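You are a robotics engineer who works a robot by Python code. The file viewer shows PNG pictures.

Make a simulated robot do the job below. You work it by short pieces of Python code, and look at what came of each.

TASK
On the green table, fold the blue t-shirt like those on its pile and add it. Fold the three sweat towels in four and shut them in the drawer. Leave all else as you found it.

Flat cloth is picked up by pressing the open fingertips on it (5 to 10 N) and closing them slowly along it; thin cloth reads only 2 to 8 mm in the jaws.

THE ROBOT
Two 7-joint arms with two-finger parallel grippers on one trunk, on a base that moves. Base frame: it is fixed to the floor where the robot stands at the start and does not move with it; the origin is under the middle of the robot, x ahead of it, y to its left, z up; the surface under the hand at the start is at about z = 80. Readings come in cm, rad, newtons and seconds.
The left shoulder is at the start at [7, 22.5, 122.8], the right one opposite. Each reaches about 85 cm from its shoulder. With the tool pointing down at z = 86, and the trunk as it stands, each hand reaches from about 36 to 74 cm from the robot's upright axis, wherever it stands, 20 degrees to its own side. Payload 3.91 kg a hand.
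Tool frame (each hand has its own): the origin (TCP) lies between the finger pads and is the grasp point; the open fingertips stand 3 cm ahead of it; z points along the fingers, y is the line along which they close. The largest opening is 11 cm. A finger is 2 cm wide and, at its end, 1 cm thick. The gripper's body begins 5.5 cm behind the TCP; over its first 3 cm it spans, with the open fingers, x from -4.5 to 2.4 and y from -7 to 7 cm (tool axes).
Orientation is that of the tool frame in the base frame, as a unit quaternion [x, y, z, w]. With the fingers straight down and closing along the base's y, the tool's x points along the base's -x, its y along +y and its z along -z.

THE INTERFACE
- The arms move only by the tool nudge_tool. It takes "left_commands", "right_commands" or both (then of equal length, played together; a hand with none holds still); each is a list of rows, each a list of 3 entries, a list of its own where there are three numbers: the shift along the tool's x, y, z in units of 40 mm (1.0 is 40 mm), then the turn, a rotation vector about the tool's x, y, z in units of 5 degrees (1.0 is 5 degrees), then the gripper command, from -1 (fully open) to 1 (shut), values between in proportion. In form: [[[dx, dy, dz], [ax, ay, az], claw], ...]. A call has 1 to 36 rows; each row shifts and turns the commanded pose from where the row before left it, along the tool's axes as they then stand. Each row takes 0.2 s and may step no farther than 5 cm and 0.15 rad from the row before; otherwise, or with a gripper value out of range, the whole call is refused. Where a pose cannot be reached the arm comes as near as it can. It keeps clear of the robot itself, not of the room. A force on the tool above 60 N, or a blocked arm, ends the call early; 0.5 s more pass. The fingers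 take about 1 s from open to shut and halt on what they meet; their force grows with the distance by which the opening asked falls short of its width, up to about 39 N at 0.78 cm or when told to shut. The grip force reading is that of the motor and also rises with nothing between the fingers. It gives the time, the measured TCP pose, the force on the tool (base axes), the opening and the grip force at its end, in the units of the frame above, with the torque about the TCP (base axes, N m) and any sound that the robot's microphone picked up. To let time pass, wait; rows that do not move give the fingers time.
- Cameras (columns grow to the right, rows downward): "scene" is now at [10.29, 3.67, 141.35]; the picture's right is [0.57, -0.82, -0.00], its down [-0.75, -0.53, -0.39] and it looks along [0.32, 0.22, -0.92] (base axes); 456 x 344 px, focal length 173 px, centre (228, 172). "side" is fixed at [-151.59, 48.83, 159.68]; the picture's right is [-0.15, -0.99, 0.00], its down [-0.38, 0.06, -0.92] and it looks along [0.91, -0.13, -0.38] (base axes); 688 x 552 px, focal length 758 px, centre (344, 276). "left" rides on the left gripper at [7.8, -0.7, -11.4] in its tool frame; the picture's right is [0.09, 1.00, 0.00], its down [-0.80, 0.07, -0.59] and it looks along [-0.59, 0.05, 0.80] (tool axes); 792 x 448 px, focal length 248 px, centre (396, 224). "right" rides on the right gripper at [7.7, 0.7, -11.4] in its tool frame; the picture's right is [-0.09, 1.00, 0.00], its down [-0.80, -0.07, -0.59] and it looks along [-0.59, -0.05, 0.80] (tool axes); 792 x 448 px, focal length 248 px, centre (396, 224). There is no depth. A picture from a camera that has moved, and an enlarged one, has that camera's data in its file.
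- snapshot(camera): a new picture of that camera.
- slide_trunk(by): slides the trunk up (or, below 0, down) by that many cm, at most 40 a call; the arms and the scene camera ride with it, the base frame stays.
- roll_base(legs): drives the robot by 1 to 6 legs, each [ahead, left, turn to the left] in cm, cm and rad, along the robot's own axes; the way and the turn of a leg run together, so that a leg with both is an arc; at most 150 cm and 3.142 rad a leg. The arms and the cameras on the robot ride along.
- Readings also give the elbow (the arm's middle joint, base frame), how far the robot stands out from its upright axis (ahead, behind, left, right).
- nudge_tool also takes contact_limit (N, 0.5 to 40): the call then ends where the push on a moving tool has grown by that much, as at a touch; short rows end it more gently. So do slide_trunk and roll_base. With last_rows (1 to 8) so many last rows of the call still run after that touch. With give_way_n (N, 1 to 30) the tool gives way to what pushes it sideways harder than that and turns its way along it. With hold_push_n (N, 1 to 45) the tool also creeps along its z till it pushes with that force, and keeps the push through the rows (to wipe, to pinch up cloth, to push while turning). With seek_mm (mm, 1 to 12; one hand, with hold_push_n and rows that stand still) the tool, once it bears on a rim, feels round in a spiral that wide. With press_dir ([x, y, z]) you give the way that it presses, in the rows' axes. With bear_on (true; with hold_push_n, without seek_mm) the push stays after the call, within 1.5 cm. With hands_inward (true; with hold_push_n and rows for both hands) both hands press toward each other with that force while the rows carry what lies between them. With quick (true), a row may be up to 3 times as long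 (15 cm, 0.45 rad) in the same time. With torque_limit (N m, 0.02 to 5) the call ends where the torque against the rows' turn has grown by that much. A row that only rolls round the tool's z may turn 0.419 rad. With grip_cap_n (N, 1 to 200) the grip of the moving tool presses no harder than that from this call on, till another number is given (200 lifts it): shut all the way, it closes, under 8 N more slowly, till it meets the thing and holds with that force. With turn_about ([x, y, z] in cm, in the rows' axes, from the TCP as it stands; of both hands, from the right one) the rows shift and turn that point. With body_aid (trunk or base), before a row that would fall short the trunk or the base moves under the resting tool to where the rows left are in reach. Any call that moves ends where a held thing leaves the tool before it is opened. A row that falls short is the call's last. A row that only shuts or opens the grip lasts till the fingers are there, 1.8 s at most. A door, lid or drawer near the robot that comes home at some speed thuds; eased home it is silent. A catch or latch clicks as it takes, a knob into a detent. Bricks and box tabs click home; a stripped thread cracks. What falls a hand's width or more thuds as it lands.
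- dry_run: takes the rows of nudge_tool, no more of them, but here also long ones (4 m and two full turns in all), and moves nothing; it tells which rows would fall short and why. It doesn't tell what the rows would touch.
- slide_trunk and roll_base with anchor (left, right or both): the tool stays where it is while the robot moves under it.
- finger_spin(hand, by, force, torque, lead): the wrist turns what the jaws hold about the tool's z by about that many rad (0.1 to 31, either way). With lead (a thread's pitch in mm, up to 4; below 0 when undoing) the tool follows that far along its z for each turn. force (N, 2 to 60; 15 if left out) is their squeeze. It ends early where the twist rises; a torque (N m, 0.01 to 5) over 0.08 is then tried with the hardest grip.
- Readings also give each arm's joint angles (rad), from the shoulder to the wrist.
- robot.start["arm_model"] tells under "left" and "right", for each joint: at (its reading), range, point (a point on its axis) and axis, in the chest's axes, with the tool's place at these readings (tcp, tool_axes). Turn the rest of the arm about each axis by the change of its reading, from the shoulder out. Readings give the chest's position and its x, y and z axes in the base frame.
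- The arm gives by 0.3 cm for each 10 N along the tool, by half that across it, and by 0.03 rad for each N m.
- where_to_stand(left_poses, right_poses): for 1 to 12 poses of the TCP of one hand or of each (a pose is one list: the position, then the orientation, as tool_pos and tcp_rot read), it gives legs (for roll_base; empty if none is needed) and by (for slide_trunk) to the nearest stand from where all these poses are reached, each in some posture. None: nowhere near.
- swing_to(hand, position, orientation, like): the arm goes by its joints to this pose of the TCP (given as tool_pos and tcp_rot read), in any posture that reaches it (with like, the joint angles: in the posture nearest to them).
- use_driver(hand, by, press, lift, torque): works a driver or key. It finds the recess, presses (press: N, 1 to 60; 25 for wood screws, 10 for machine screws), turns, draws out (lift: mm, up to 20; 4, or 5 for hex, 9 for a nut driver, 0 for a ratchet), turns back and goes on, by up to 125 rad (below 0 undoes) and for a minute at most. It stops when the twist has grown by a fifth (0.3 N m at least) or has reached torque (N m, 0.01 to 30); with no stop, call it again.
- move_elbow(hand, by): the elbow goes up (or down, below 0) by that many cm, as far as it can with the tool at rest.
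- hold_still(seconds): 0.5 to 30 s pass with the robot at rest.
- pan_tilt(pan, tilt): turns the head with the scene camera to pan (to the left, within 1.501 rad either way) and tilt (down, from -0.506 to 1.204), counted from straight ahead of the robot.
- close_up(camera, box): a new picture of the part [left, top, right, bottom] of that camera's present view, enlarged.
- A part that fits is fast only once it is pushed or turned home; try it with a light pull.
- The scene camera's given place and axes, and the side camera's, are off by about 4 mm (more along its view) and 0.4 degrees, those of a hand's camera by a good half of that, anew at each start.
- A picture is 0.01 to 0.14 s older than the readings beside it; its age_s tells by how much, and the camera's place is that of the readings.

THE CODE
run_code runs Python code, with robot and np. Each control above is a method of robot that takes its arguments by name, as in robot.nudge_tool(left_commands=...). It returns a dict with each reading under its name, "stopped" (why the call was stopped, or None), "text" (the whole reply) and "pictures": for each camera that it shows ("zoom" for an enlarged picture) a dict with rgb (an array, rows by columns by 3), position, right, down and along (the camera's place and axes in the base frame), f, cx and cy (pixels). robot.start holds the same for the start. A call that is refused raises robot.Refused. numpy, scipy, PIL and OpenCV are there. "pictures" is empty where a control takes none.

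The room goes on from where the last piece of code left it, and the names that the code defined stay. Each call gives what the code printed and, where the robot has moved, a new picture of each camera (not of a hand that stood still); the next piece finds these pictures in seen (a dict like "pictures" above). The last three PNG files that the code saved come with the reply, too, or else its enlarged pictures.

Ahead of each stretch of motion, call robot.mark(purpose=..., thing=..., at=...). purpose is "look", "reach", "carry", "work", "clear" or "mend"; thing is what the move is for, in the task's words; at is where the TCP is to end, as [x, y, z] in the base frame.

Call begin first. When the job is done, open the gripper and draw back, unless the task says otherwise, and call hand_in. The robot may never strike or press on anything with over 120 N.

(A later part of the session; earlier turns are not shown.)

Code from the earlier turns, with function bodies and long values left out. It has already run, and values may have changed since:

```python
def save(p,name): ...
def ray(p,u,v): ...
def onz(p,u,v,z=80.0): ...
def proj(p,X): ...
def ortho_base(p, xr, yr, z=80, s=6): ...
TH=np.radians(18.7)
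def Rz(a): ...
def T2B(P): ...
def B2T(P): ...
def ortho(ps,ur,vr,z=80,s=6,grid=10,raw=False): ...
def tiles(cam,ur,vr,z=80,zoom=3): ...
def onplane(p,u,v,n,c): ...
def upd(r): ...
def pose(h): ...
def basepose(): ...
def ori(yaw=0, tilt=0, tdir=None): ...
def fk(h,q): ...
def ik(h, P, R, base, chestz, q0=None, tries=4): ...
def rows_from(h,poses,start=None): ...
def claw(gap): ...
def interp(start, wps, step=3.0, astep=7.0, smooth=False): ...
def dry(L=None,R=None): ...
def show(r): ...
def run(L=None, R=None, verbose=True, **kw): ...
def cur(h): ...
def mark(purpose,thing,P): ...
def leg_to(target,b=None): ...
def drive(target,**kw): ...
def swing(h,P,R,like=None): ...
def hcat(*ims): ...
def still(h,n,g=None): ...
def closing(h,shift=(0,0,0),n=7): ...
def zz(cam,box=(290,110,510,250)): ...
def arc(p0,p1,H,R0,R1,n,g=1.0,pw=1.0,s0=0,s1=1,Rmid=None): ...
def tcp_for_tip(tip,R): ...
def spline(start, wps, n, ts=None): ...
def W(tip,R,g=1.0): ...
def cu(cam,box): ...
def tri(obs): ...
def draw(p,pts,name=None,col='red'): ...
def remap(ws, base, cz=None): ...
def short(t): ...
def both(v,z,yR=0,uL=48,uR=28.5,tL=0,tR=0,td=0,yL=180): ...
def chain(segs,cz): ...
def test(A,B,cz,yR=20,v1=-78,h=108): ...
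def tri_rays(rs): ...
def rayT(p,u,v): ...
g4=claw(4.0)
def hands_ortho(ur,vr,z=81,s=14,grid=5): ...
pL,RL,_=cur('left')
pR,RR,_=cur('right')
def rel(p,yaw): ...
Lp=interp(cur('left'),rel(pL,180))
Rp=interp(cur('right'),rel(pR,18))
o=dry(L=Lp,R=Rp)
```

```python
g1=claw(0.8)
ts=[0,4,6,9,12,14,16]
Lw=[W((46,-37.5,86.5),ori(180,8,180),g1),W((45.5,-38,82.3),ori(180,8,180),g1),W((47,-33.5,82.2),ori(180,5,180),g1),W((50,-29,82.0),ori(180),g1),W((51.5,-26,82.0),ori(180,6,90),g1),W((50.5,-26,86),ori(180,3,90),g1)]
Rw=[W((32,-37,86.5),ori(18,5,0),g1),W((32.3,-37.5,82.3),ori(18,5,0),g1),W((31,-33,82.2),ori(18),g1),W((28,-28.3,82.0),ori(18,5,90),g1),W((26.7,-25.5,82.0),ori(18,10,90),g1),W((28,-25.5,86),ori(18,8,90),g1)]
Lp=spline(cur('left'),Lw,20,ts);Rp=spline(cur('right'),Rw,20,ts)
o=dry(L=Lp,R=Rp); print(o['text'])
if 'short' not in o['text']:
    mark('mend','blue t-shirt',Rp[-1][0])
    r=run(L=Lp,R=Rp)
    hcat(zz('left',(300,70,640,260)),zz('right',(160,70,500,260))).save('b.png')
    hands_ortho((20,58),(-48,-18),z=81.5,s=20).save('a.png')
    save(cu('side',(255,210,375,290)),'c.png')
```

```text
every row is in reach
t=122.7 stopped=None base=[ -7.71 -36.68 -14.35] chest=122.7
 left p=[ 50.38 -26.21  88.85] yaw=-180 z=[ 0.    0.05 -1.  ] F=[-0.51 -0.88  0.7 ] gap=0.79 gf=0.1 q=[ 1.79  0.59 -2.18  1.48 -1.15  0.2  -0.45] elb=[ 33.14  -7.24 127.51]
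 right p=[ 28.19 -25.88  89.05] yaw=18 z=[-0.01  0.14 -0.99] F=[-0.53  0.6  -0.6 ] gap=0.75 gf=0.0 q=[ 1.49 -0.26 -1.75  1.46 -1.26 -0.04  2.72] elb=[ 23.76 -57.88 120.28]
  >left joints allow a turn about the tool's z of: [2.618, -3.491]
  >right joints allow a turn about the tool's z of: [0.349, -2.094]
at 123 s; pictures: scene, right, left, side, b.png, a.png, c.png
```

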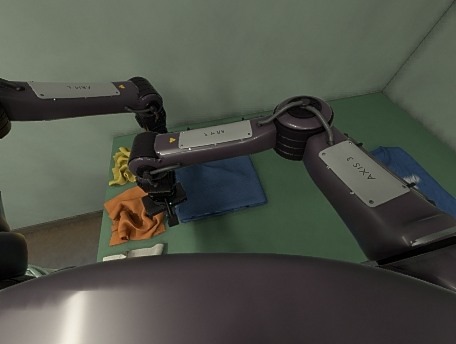

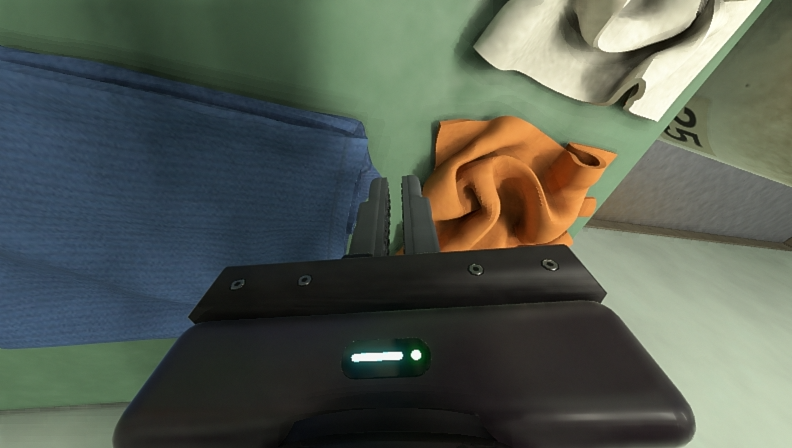

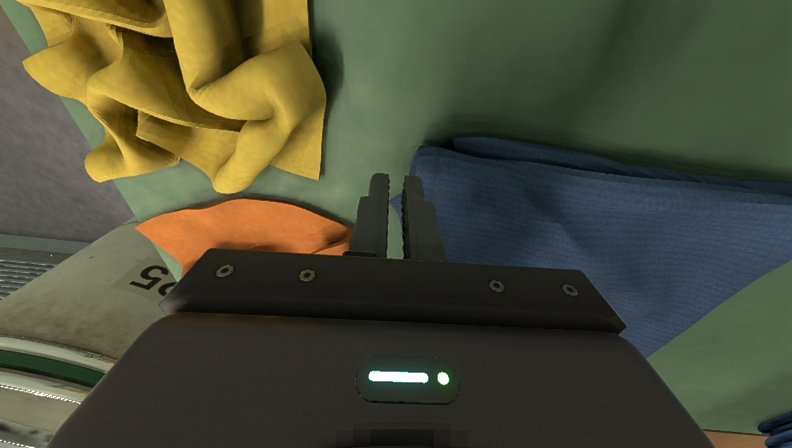

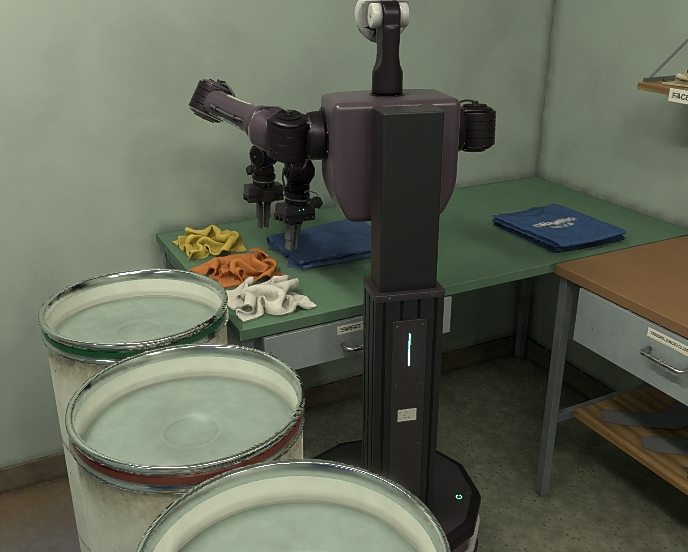

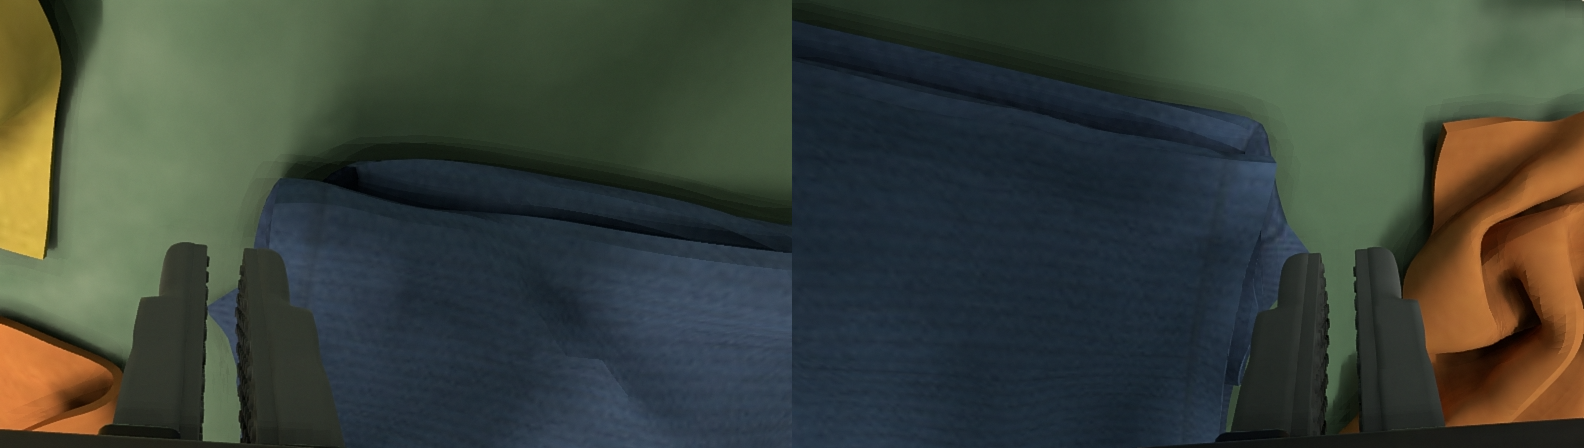

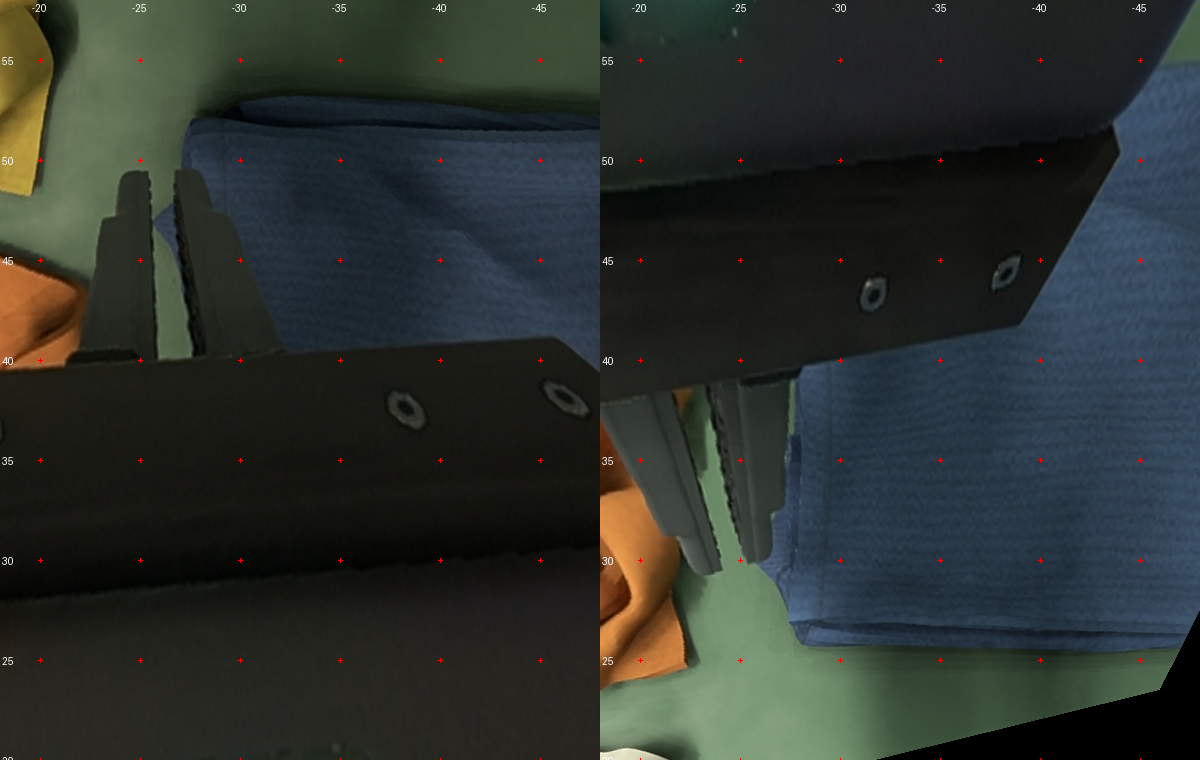

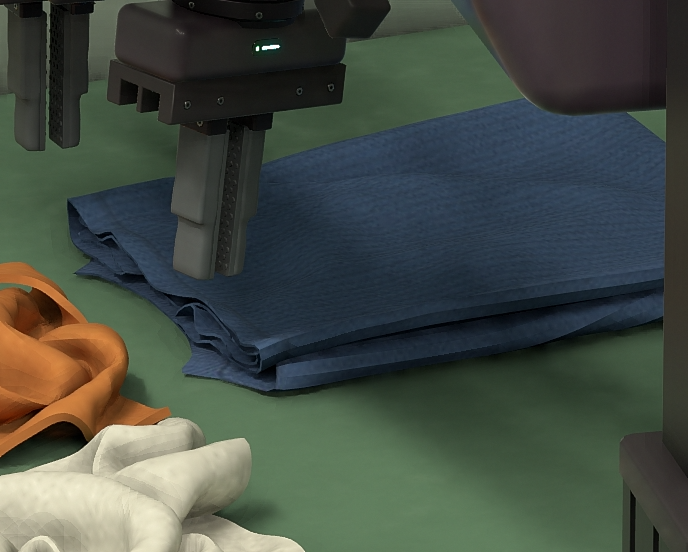

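```python
def ori2(yaw,tu=0,tv=0):
    # fingers lean by tu toward +u and by tv toward +v
    d=np.array([np.tan(np.radians(tu)),np.tan(np.radians(tv))]); t=np.degrees(np.arctan(np.linalg.norm(d)))
    return ori(yaw,t,np.degrees(np.arctan2(d[1],d[0])))
SEP=20.2
def pair(M,ang,tu=0,tv=0,yR=12,tuR=None,tvR=None):
    # tips' midpoint M; ang = heading of the line from the right hand to the left
    e=np.array([np.cos(np.radians(ang)),np.sin(np.radians(ang)),0])*SEP/2
    return W(np.array(M)+e,ori2(180+ang,tu,tv)),W(np.array(M)-e,ori2(ang+yR,tu if tuR is None else tuR,tv if tvR is None else tvR))
def chainz(segs):
    L=[];R=[]
    for base,cz,seq in segs:
        L+=remap([s[0] for s in seq],base,cz);R+=remap([s[1] for s in seq],base,cz)
    return short(dry(L=L,R=R)['text'])
B=tuple(basepose())
def relM(base,x,y,z): 
    q=Rz(np.radians(base[2]))@np.array([x,y,0]); return (base[0]+q[0],base[1]+q[1],z)
for hd in (-52,-58,-64):
  for tv in (-10,-25):
    C=(-10,-61,hd)
    t=chainz([(B,123,[pair((38.9,-31.8,81),0),pair((38.9,-40,100),0)]),
      (C,135,[pair(relM(C,48,0,112),hd+60),pair(relM(C,48,-3,112),hd+100),pair((4.5,-113,112),90,-12,tv),pair((15,-113,100),90,0,tv),pair((27.5,-113,85.5),90,12,tv),pair((38,-113,85),90,25,tv)])])
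    print(hd,tv,t)
```

```text
-52 -10 right hand would fall short: row 7, 8 (row 7: joint 3 at its end; short by 2.4 cm and 0.017 rad; the last pose is in reach with the trunk moved by -20.0 cm)
-52 -25 right hand would fall short: row 8 (row 8: joint 3 at its end; short by 8.8 cm and 0.175 rad; the last pose is in reach with the trunk moved by -10.0 cm)
-58 -10 right hand would fall short: row 7, 8 (row 7: joint 3 at its end; short by 7.2 cm and 0.07 rad; no clear posture reaches the last pose from here; it does with the base 10.0 cm ahead and 0.0 to the left and the trunk moved by -15.0)
-58 -25 right hand would fall short: row 7, 8 (row 7: joint 3 at its end; short by 3.2 cm and 0.035 rad; the last pose is in reach with the trunk moved by -25.0 cm)
-64 -10 right hand would fall short: row 7, 8 (row 7: joint 3 at its end; short by 12.9 cm and 0.14 rad; no clear posture reaches the last pose from here; it does with the base 10.0 cm ahead and 0.0 to the left and the trunk moved by -30.0)
-64 -25 right hand would fall short: row 7, 8 (row 7: the arm would meet the robot's body; short by 8.2 cm and 0.087 rad; no clear posture reaches the last pose from here; it does with the base 10.0 cm ahead and 0.0 to the left and the trunk moved by -15.0)
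at 123 s; pictures: scene, side
```

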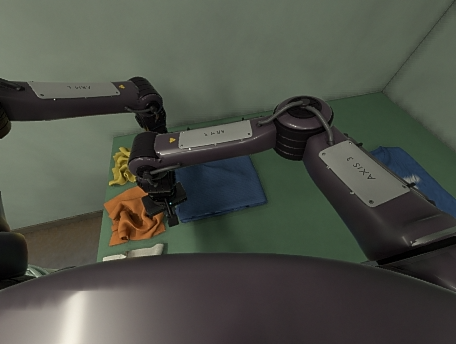

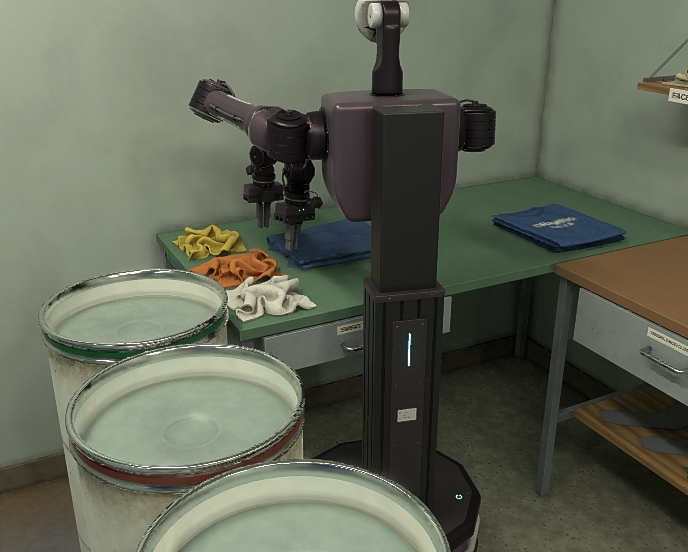

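```python
for hd in (-44,-48):
  for cz in (123,130):
    tv=-18
    C=(-7.5,-61,hd)
    t=chainz([(B,123,[pair((38.9,-31.8,81),0),pair((38.9,-40,100),0)]),
      (B,cz,[pair((38.9,-42,112),0,0,-10),pair(relM(B,47,-3,112),B[2]+50,5,0),pair(relM(B,47,-3,112),B[2]+90,10,0)]),
      (C,cz,[pair((4.5,-113,112),90,-15,tv),pair((15,-113,100),90,0,tv),pair((27.5,-113,85.5),90,8,tv),pair((38,-113,85),90,25,tv)])])
    print(hd,cz,t)
```

```text
-44 123 every row is in reach
-44 130 every row is in reach
-48 123 every row is in reach
-48 130 every row is in reach
at 123 s; pictures: scene, side
```

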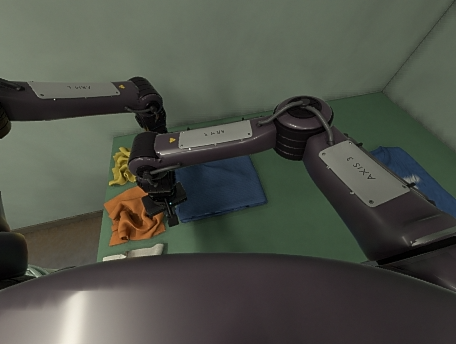

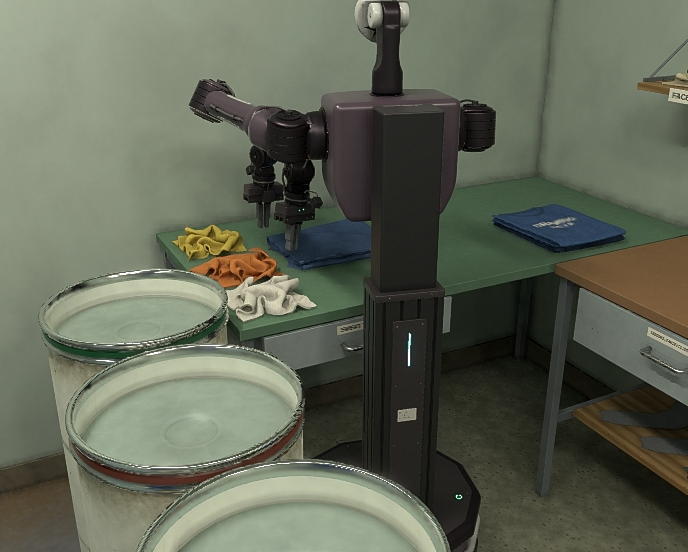

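```python
g5=claw(5.0)
Lp=spline(cur('left'),[((49.0,-31.8,88),ori(180),g5),((49.0,-31.8,84.6),ori(180),g5)],7)
Rp=spline(cur('right'),[((28.9,-31.6,88),ori(12),g5),((28.9,-31.6,84.6),ori(12),g5)],7)
o=dry(L=Lp+[((49.0,-31.8,83),ori(180),g5)],R=Rp+[((28.9,-31.6,83),ori(12),g5)]); print(o['text'])
if 'short' not in o['text']:
    mark('reach','blue t-shirt',Rp[-1][0])
    r=run(L=Lp,R=Rp,verbose=False)
    r=run(L=still('left',5),R=still('right',5),hold_push_n=9.5)
    a1=hcat(zz('left'),zz('right')); a1.save('b.png')
    if min(r['left_ft_force'][2],r['right_ft_force'][2])>5:
        r=run(L=closing('left',n=11),R=closing('right',n=11),hold_push_n=9.5)
        hcat(zz('left'),zz('right')).save('a.png')
        save(cu('side',(255,210,375,290)),'c.png')
```

```text
every row is in reach
t=125.8 stopped=None base=[ -7.71 -36.68 -14.35] chest=122.8
 left p=[ 49.05 -31.9   83.79] yaw=180 z=[-0. -0. -1.] F=[-1.39  0.26  7.1 ] gap=4.96 gf=0.0 q=[ 1.65  0.48 -2.14  1.39 -1.06  0.16 -0.4 ] elb=[ 34.37 -11.01 123.37]
 right p=[ 28.84 -31.7   83.93] yaw=12 z=[ 0.01  0.   -1.  ] F=[-0.16 -0.79 10.2 ] gap=5.00 gf=0.0 q=[ 1.45 -0.22 -1.87  1.44 -1.28 -0.1   2.77] elb=[ 23.56 -58.55 118.46]
  >left joints allow a turn about the tool's z of: [2.793, -3.665]
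  >right joints allow a turn about the tool's z of: [0.349, -2.094]
t=133.7 stopped=None base=[ -7.7  -36.68 -14.35] chest=122.8
 left p=[ 49.09 -32.03  83.85] yaw=180 z=[-0.  0. -1.] F=[-0.23 -2.56 10.1 ] gap=0.72 gf=15.8 q=[ 1.65  0.47 -2.13  1.38 -1.06  0.16 -0.4 ] elb=[ 34.45 -11.4  123.58]
 right p=[ 28.98 -31.64  83.84] yaw=12 z=[ 0.01 -0.   -1.  ] F=[ 0.16 -0.48 10.5 ] gap=0.72 gf=15.8 q=[ 1.45 -0.23 -1.87  1.43 -1.29 -0.1   2.78] elb=[ 23.24 -58.6  118.33]
  >left joints allow a turn about the tool's z of: [2.793, -3.665]
  >right joints allow a turn about the tool's z of: [0.349, -2.094]
at 134 s; pictures: scene, right, left, side, b.png, a.png, c.png
```

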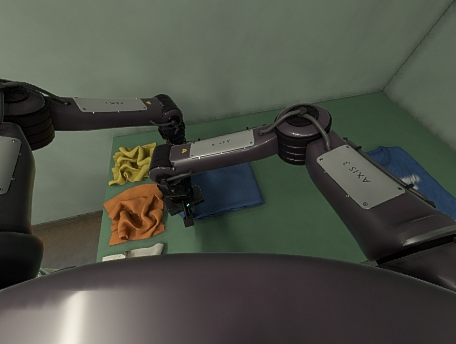

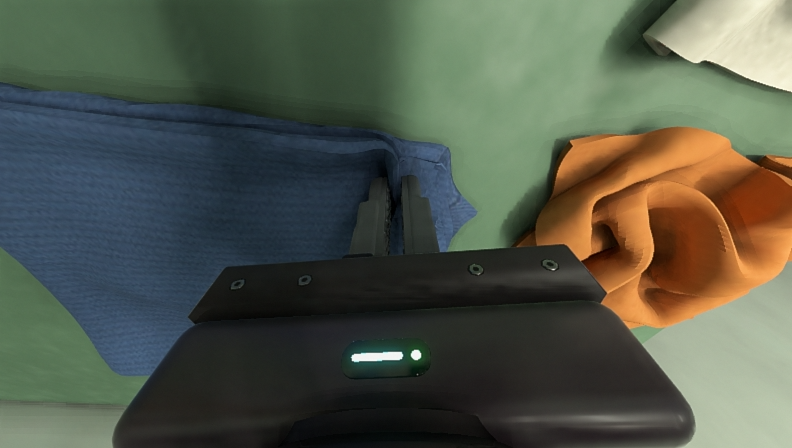

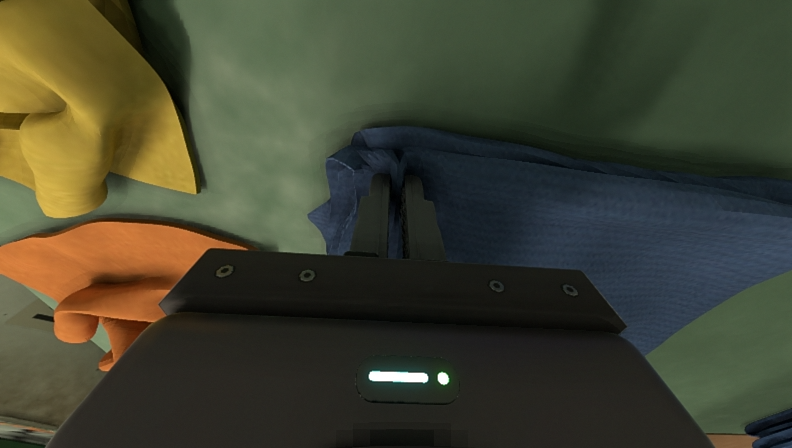

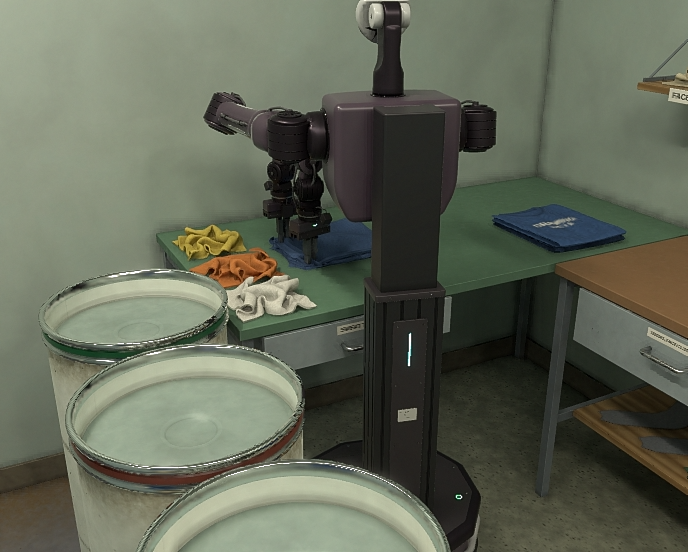

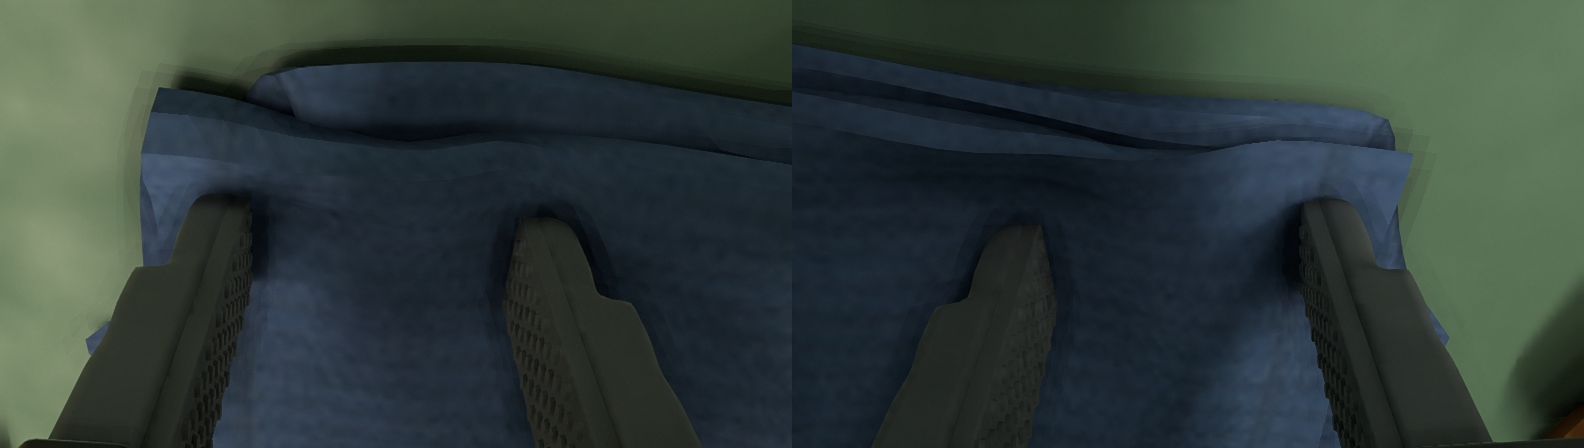

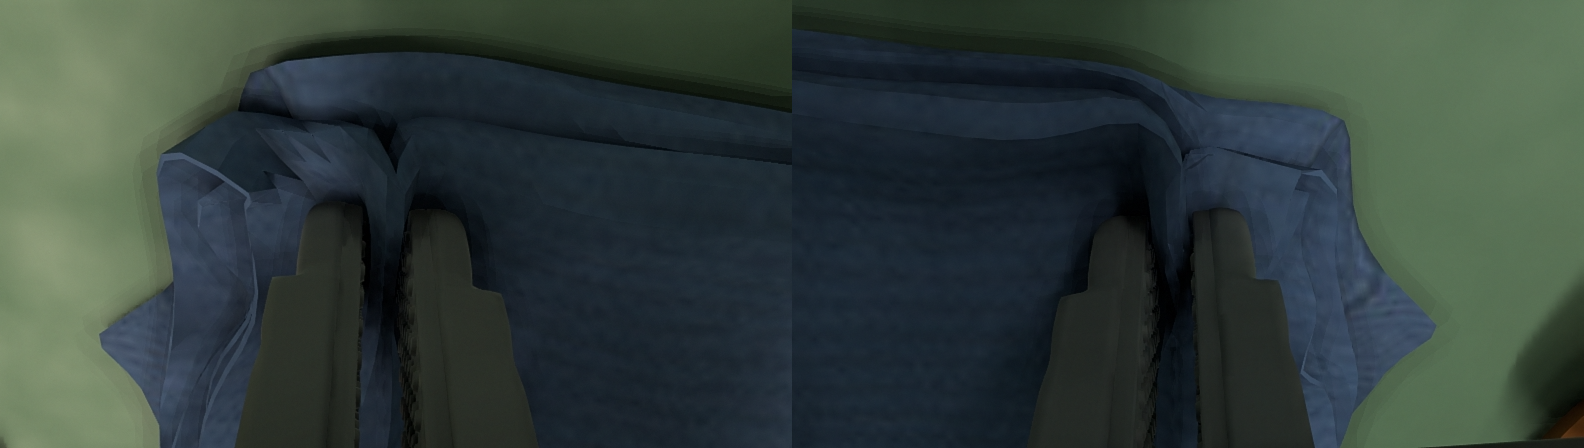

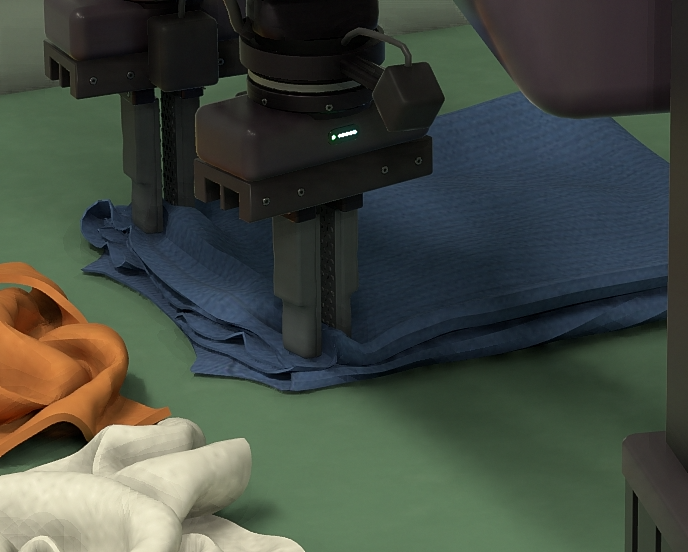

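```python
pL,RL,_=cur('left');pR,RR,_=cur('right')
mark('carry','blue t-shirt',(27.5,-123,88))
r=run(L=interp(cur('left'),[(pL+[0,-0.8,4],RL,1,4)]),R=interp(cur('right'),[(pR+[0,-0.8,4],RR,1,4)]))
hcat(zz('left',(230,70,570,260)),zz('right',(230,70,570,260))).save('b.png')
save(cu('side',(255,210,375,290)),'c.png')
```

```text
t=135.0 stopped=None base=[ -7.71 -36.68 -14.35] chest=122.2
 left p=[ 49.14 -32.74  87.42] yaw=180 z=[-0.01  0.   -1.  ] F=[-0.16 -0.16  0.5 ] gap=0.65 gf=12.7 q=[ 1.72  0.49 -2.1   1.44 -1.14  0.19 -0.37] elb=[ 34.   -10.76 125.48]
 right p=[ 28.99 -32.55  87.65] yaw=12 z=[ 0.01 -0.   -1.  ] F=[1.11 0.15 0.3 ] gap=0.62 gf=10.6 q=[ 1.55 -0.18 -1.82  1.54 -1.33 -0.02  2.84] elb=[ 23.82 -59.76 121.49]
  >left joints allow a turn about the tool's z of: [2.793, -3.491]
  >right joints allow a turn about the tool's z of: [0.175, -2.618]
at 135 s; pictures: scene, right, left, side, b.png, c.png
```

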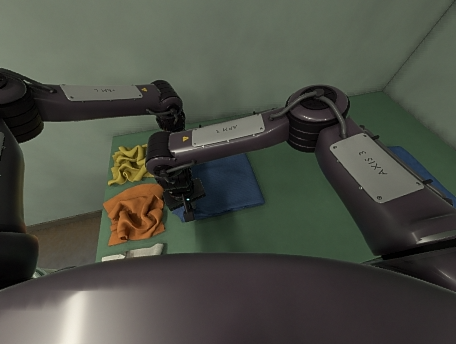

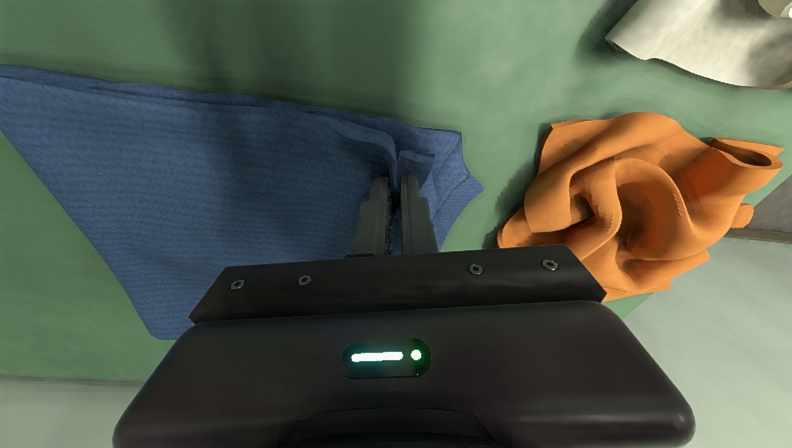

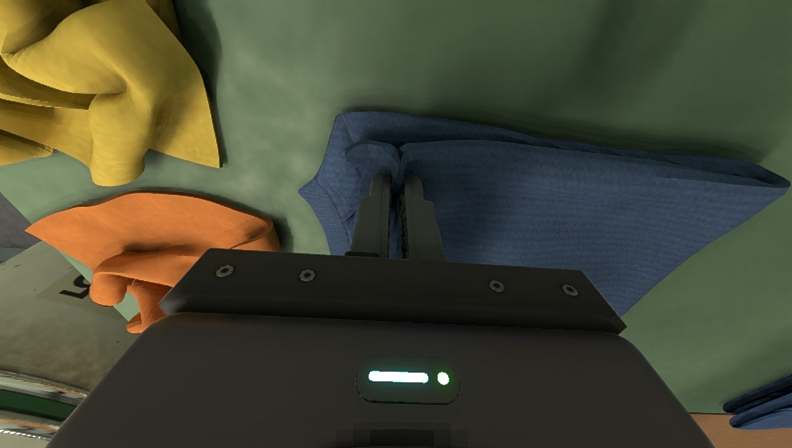

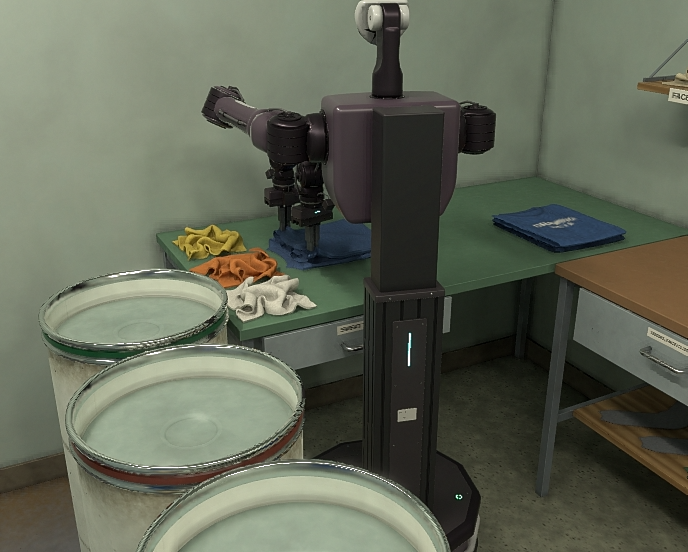

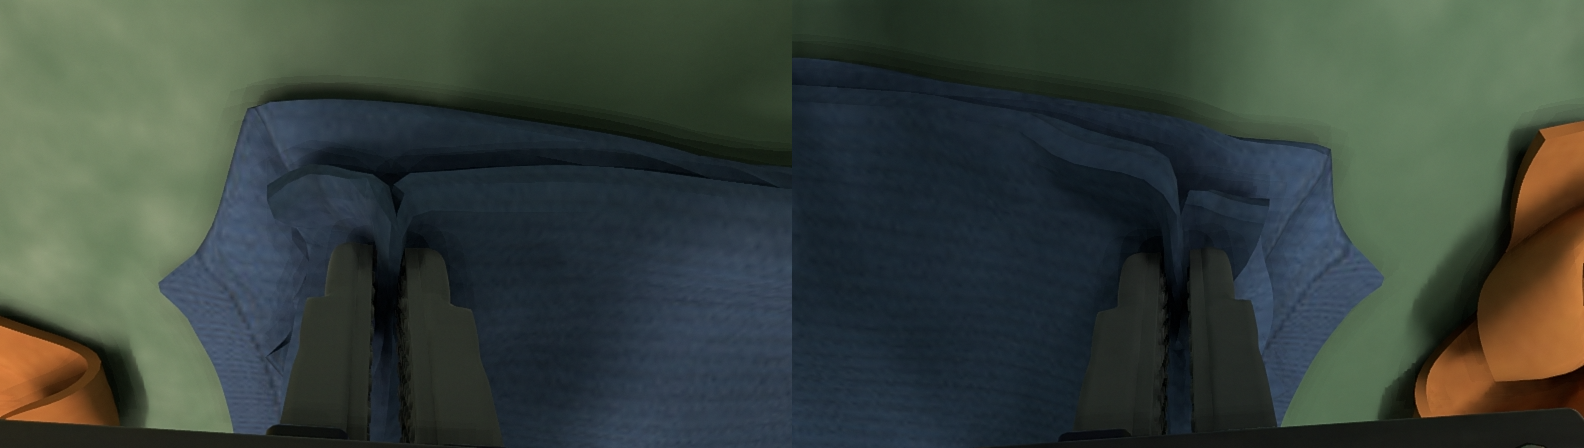

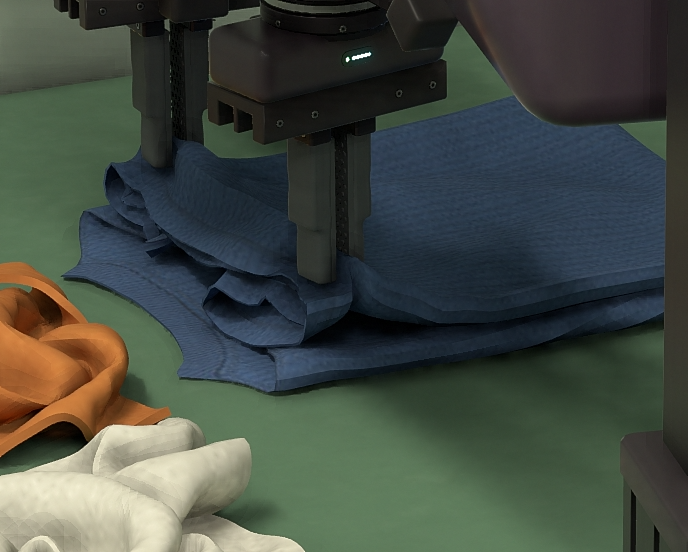

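```python
ps=tiles('scene',(18,60),(-68,-20),zoom=4)
ortho(ps,(18,60),(-68,-20),s=16,grid=5,z=81.3).save('a.png')
hands_ortho((20,58),(-64,-20),z=80.5,s=16).save('b.png')
def scoop(M,t,yR=10): 
    return W((46.8,M[0],M[1]),ori2(180,0,-t)),W((30.3,M[0],M[1]),ori2(yR,0,-t))
for B2 in [(-7.7,-36.7,-14.35),(-8,-35,-5),(-8,-35,0),(-11,-35,-3)]:
    print(B2,chainz([(B2,122.8,[scoop((-30,85),8),scoop((-30,80.5),8),scoop((-32.5,80.5),20),scoop((-36,90),15),scoop((-40,100),10)])]))
```

```text
(-7.7, -36.7, -14.35) right hand would fall short: row 1, 2, 3, 4 (row 1: the arm would meet the robot's body; short by 1.0 cm and 0.035 rad)
(-8, -35, -5) every row is in reach
(-8, -35, 0) right hand would fall short: row 4, 5 (row 4: joint 5, 7 at its end; short by 4.6 cm and 0.052 rad)
(-11, -35, -3) every row is in reach
at 135 s; pictures: scene, side, a.png, b.png
```

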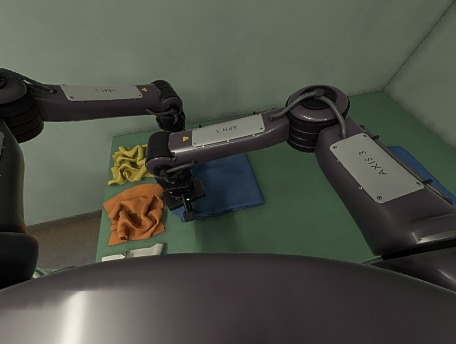

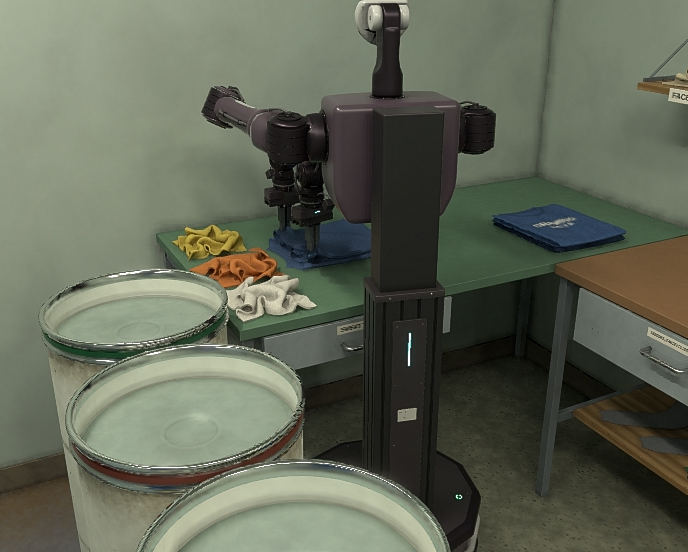

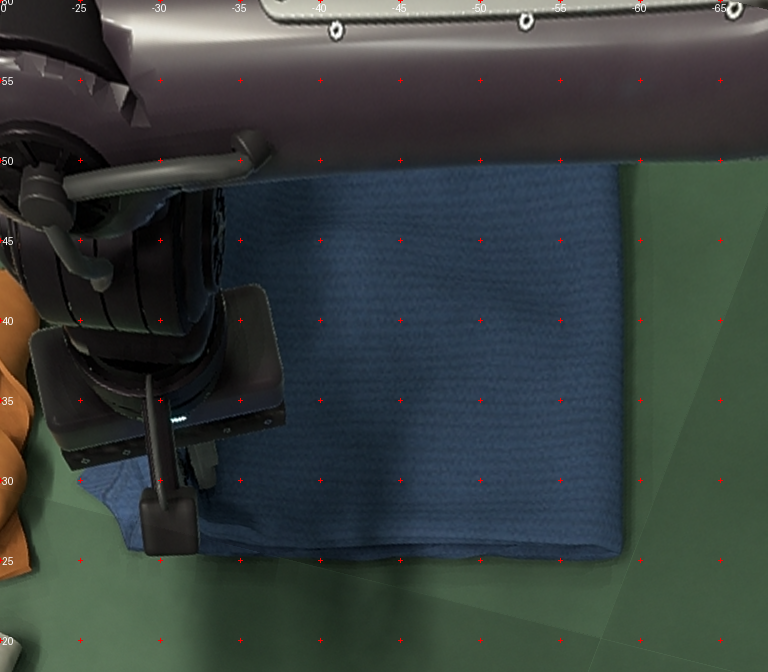

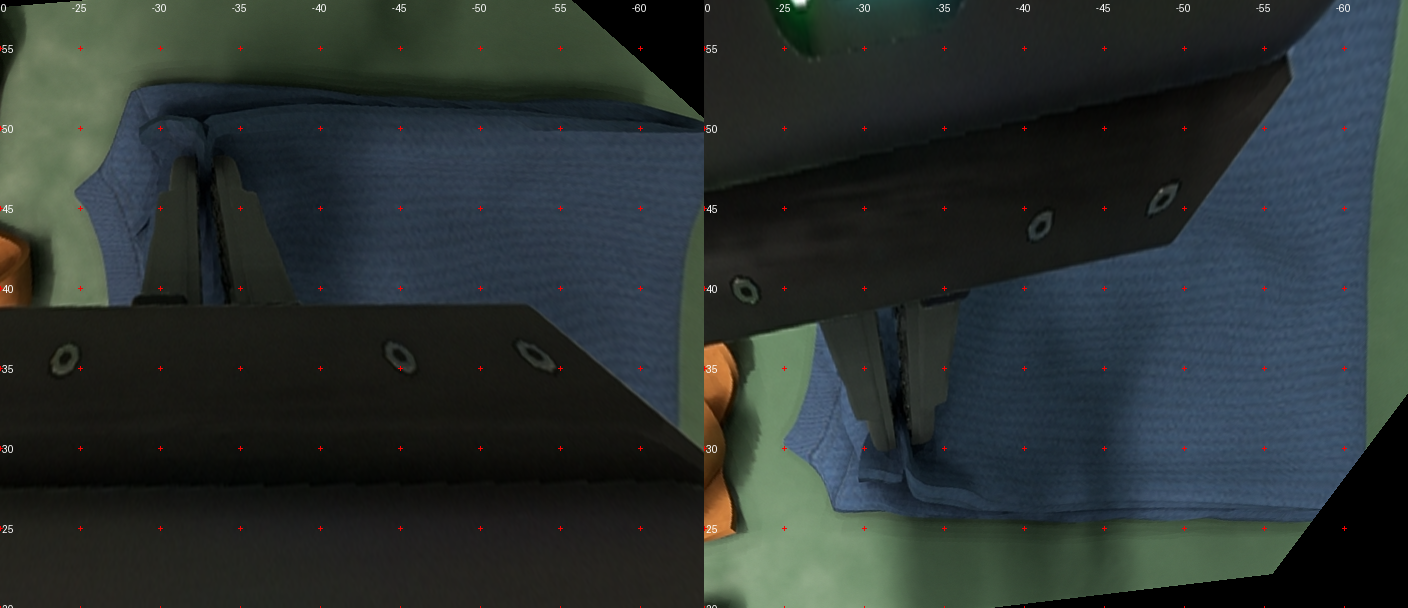

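```python
pL,RL,_=cur('left');pR,RR,_=cur('right')
g6=claw(6.0)
def putback(p,R,R2):
    u=p[0]
    return [((u,-35,87),R,1,2),((u,-35,85.2),R,1,2),((u,-34.8,85.2),R,g6,1),((u,-32.3,85.2),R,g6,4),((u,-31.8,85.3),R,g6,1),((u,-33,89.5),R2,g6,3)]
Lp=interp(cur('left'),putback(pL,RL,ori(180)));Rp=interp(cur('right'),putback(pR,RR,ori(14)))
o=dry(L=Lp,R=Rp); print(o['text'])
if 'short' not in o['text']:
    mark('mend','blue t-shirt',Rp[-1][0])
    r=run(L=Lp,R=Rp,verbose=False)
    r=drive((-8.5,-35.5,-5))
    hands_ortho((20,58),(-48,-18),z=81,s=20).save('a.png')
    save(cu('side',(255,210,375,290)),'c.png')
```

```text
every row is in reach
t=139.8 stopped=None base=[ -8.48 -35.37  -4.89] chest=122.2
 left p=[ 46.97 -22.33  89.48] yaw=-170 z=[ 0.01 -0.   -1.  ] F=[1.01 0.19 0.2 ] gap=6.05 gf=0.1 q=[ 1.75  0.51 -2.07  1.46 -1.18  0.2  -0.36] elb=[ 28.29  -2.32 126.09]
 right p=[ 27.   -25.63  89.59] yaw=23 z=[-0. -0. -1.] F=[-0.22  0.92  0.6 ] gap=5.96 gf=0.1 q=[ 1.64 -0.17 -1.83  1.58 -1.3   0.06  2.83] elb=[ 26.63 -53.79 123.62]
at 140 s; pictures: scene, right, left, side, a.png, c.png
```

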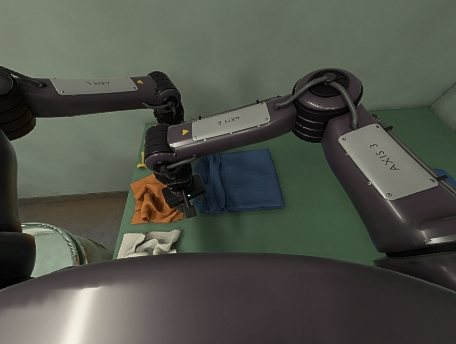

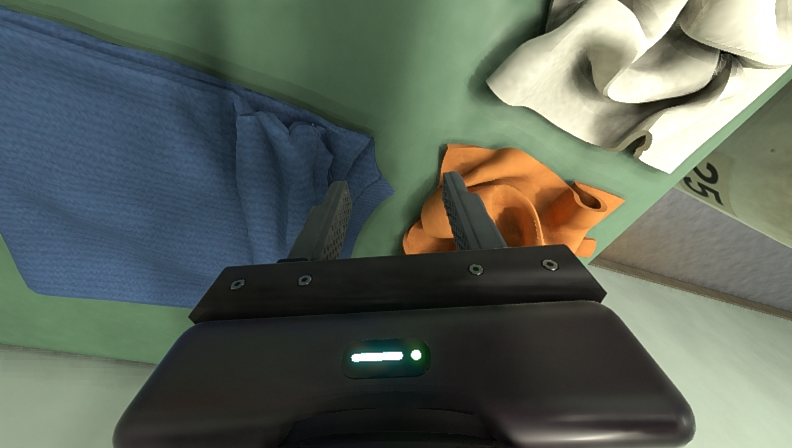

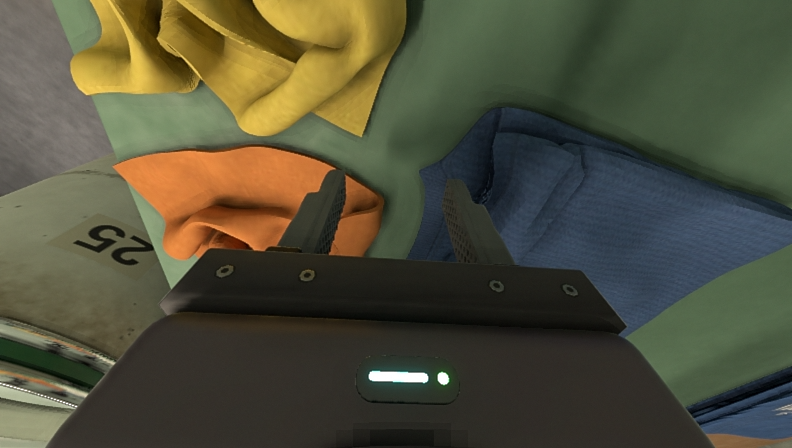

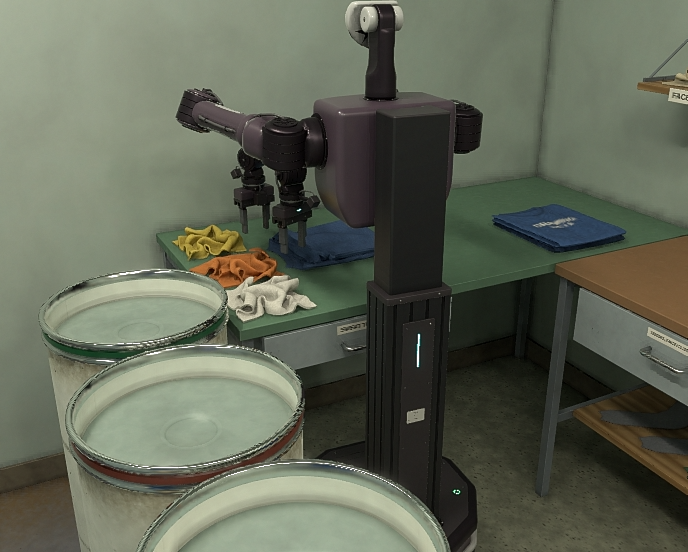

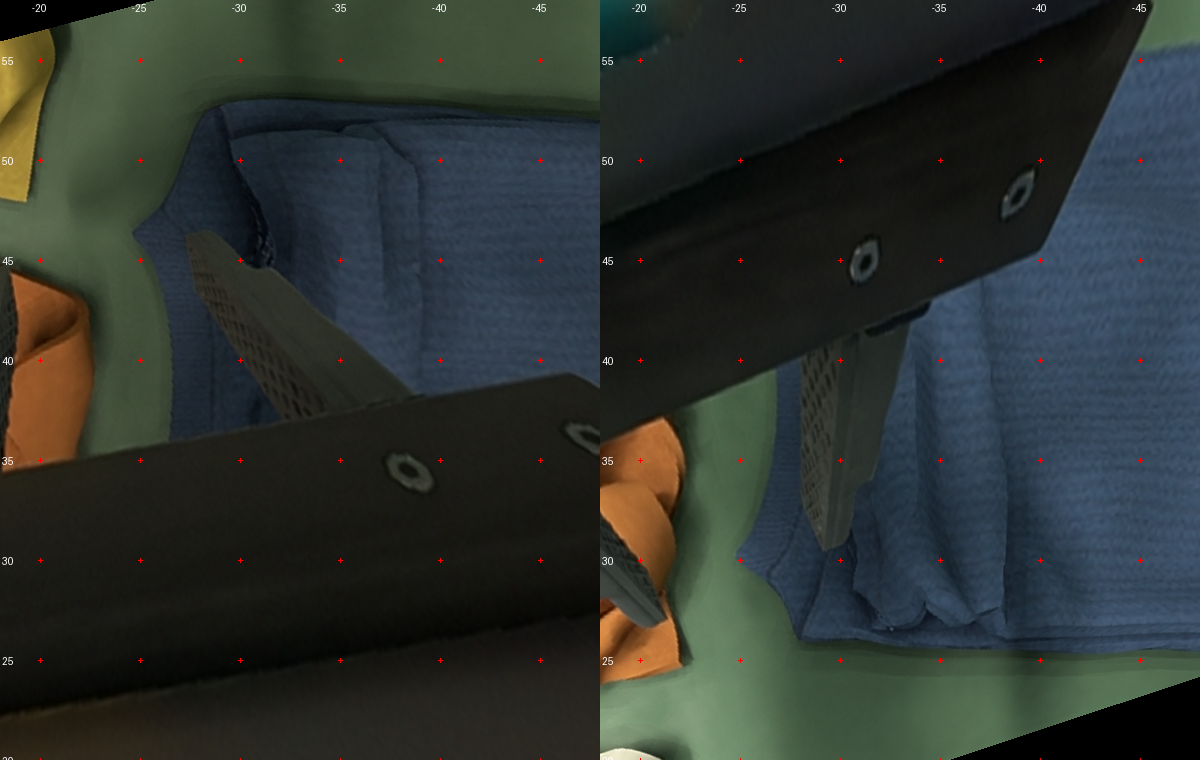

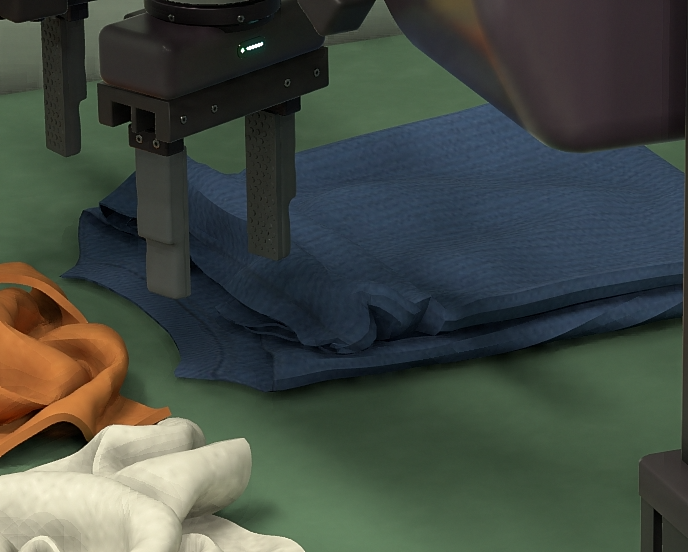

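```python
g7=claw(7.0); YR=8
def sc_pose(h,v,z,t,g): return W((46.8 if h=='left' else 30.3,v,z),ori2(180 if h=='left' else YR,0,-t),g)
Lp=spline(cur('left'),[sc_pose('left',-30.6,85.3,7.5,g7),sc_pose('left',-30.7,81.6,7.5,g7)],7)
Rp=spline(cur('right'),[sc_pose('right',-30.6,85.3,7.5,g7),sc_pose('right',-30.7,81.6,7.5,g7)],7)
o=dry(L=Lp+[sc_pose('left',-30.7,80.3,7.5,g7),sc_pose('left',-33.5,80.3,18,g7)],R=Rp+[sc_pose('right',-30.7,80.3,7.5,g7),sc_pose('right',-33.5,80.3,18,g7)]); print(o['text'])
if 'short' not in o['text']:
    mark('reach','blue t-shirt',Rp[-1][0])
    r=run(L=Lp,R=Rp,verbose=False)
    r=run(L=still('left',5),R=still('right',5),hold_push_n=9)
    for h in('left','right'): print(h,np.array(r[h+'_ft_torque'])@Rz(TH))
    hcat(zz('left',(250,90,550,260)),zz('right',(250,90,550,260))).save('b.png')
    save(cu('side',(255,210,375,290)),'c.png')
```

```text
every row is in reach
t=143.6 stopped=None base=[ -8.49 -35.37  -4.89] chest=122.9
 left p=[ 46.88 -30.64  83.89] yaw=-180 z=[-0.   -0.13 -0.99] F=[ 0.6 -0.1  6.3] gap=7.27 gf=0.1 q=[ 1.59  0.35 -2.05  1.32 -1.    0.19 -0.48] elb=[ 29.7   -7.14 122.26]
 right p=[ 30.22 -30.56  83.9 ] yaw=8 z=[ 0.   -0.12 -0.99] F=[ 1.77 -0.39  3.6 ] gap=6.97 gf=0.5 q=[ 1.57 -0.19 -2.    1.43 -1.27  0.05  2.98] elb=[ 26.09 -53.11 121.81]
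  >left joints allow a turn about the tool's z of: [2.793, -3.84]
  >right joints allow a turn about the tool's z of: [0.0, -1.92]
left [ 0.09  0.1  -0.01]
right [-0.02 -0.03  0.03]
at 144 s; pictures: scene, right, left, side, b.png, c.png
```

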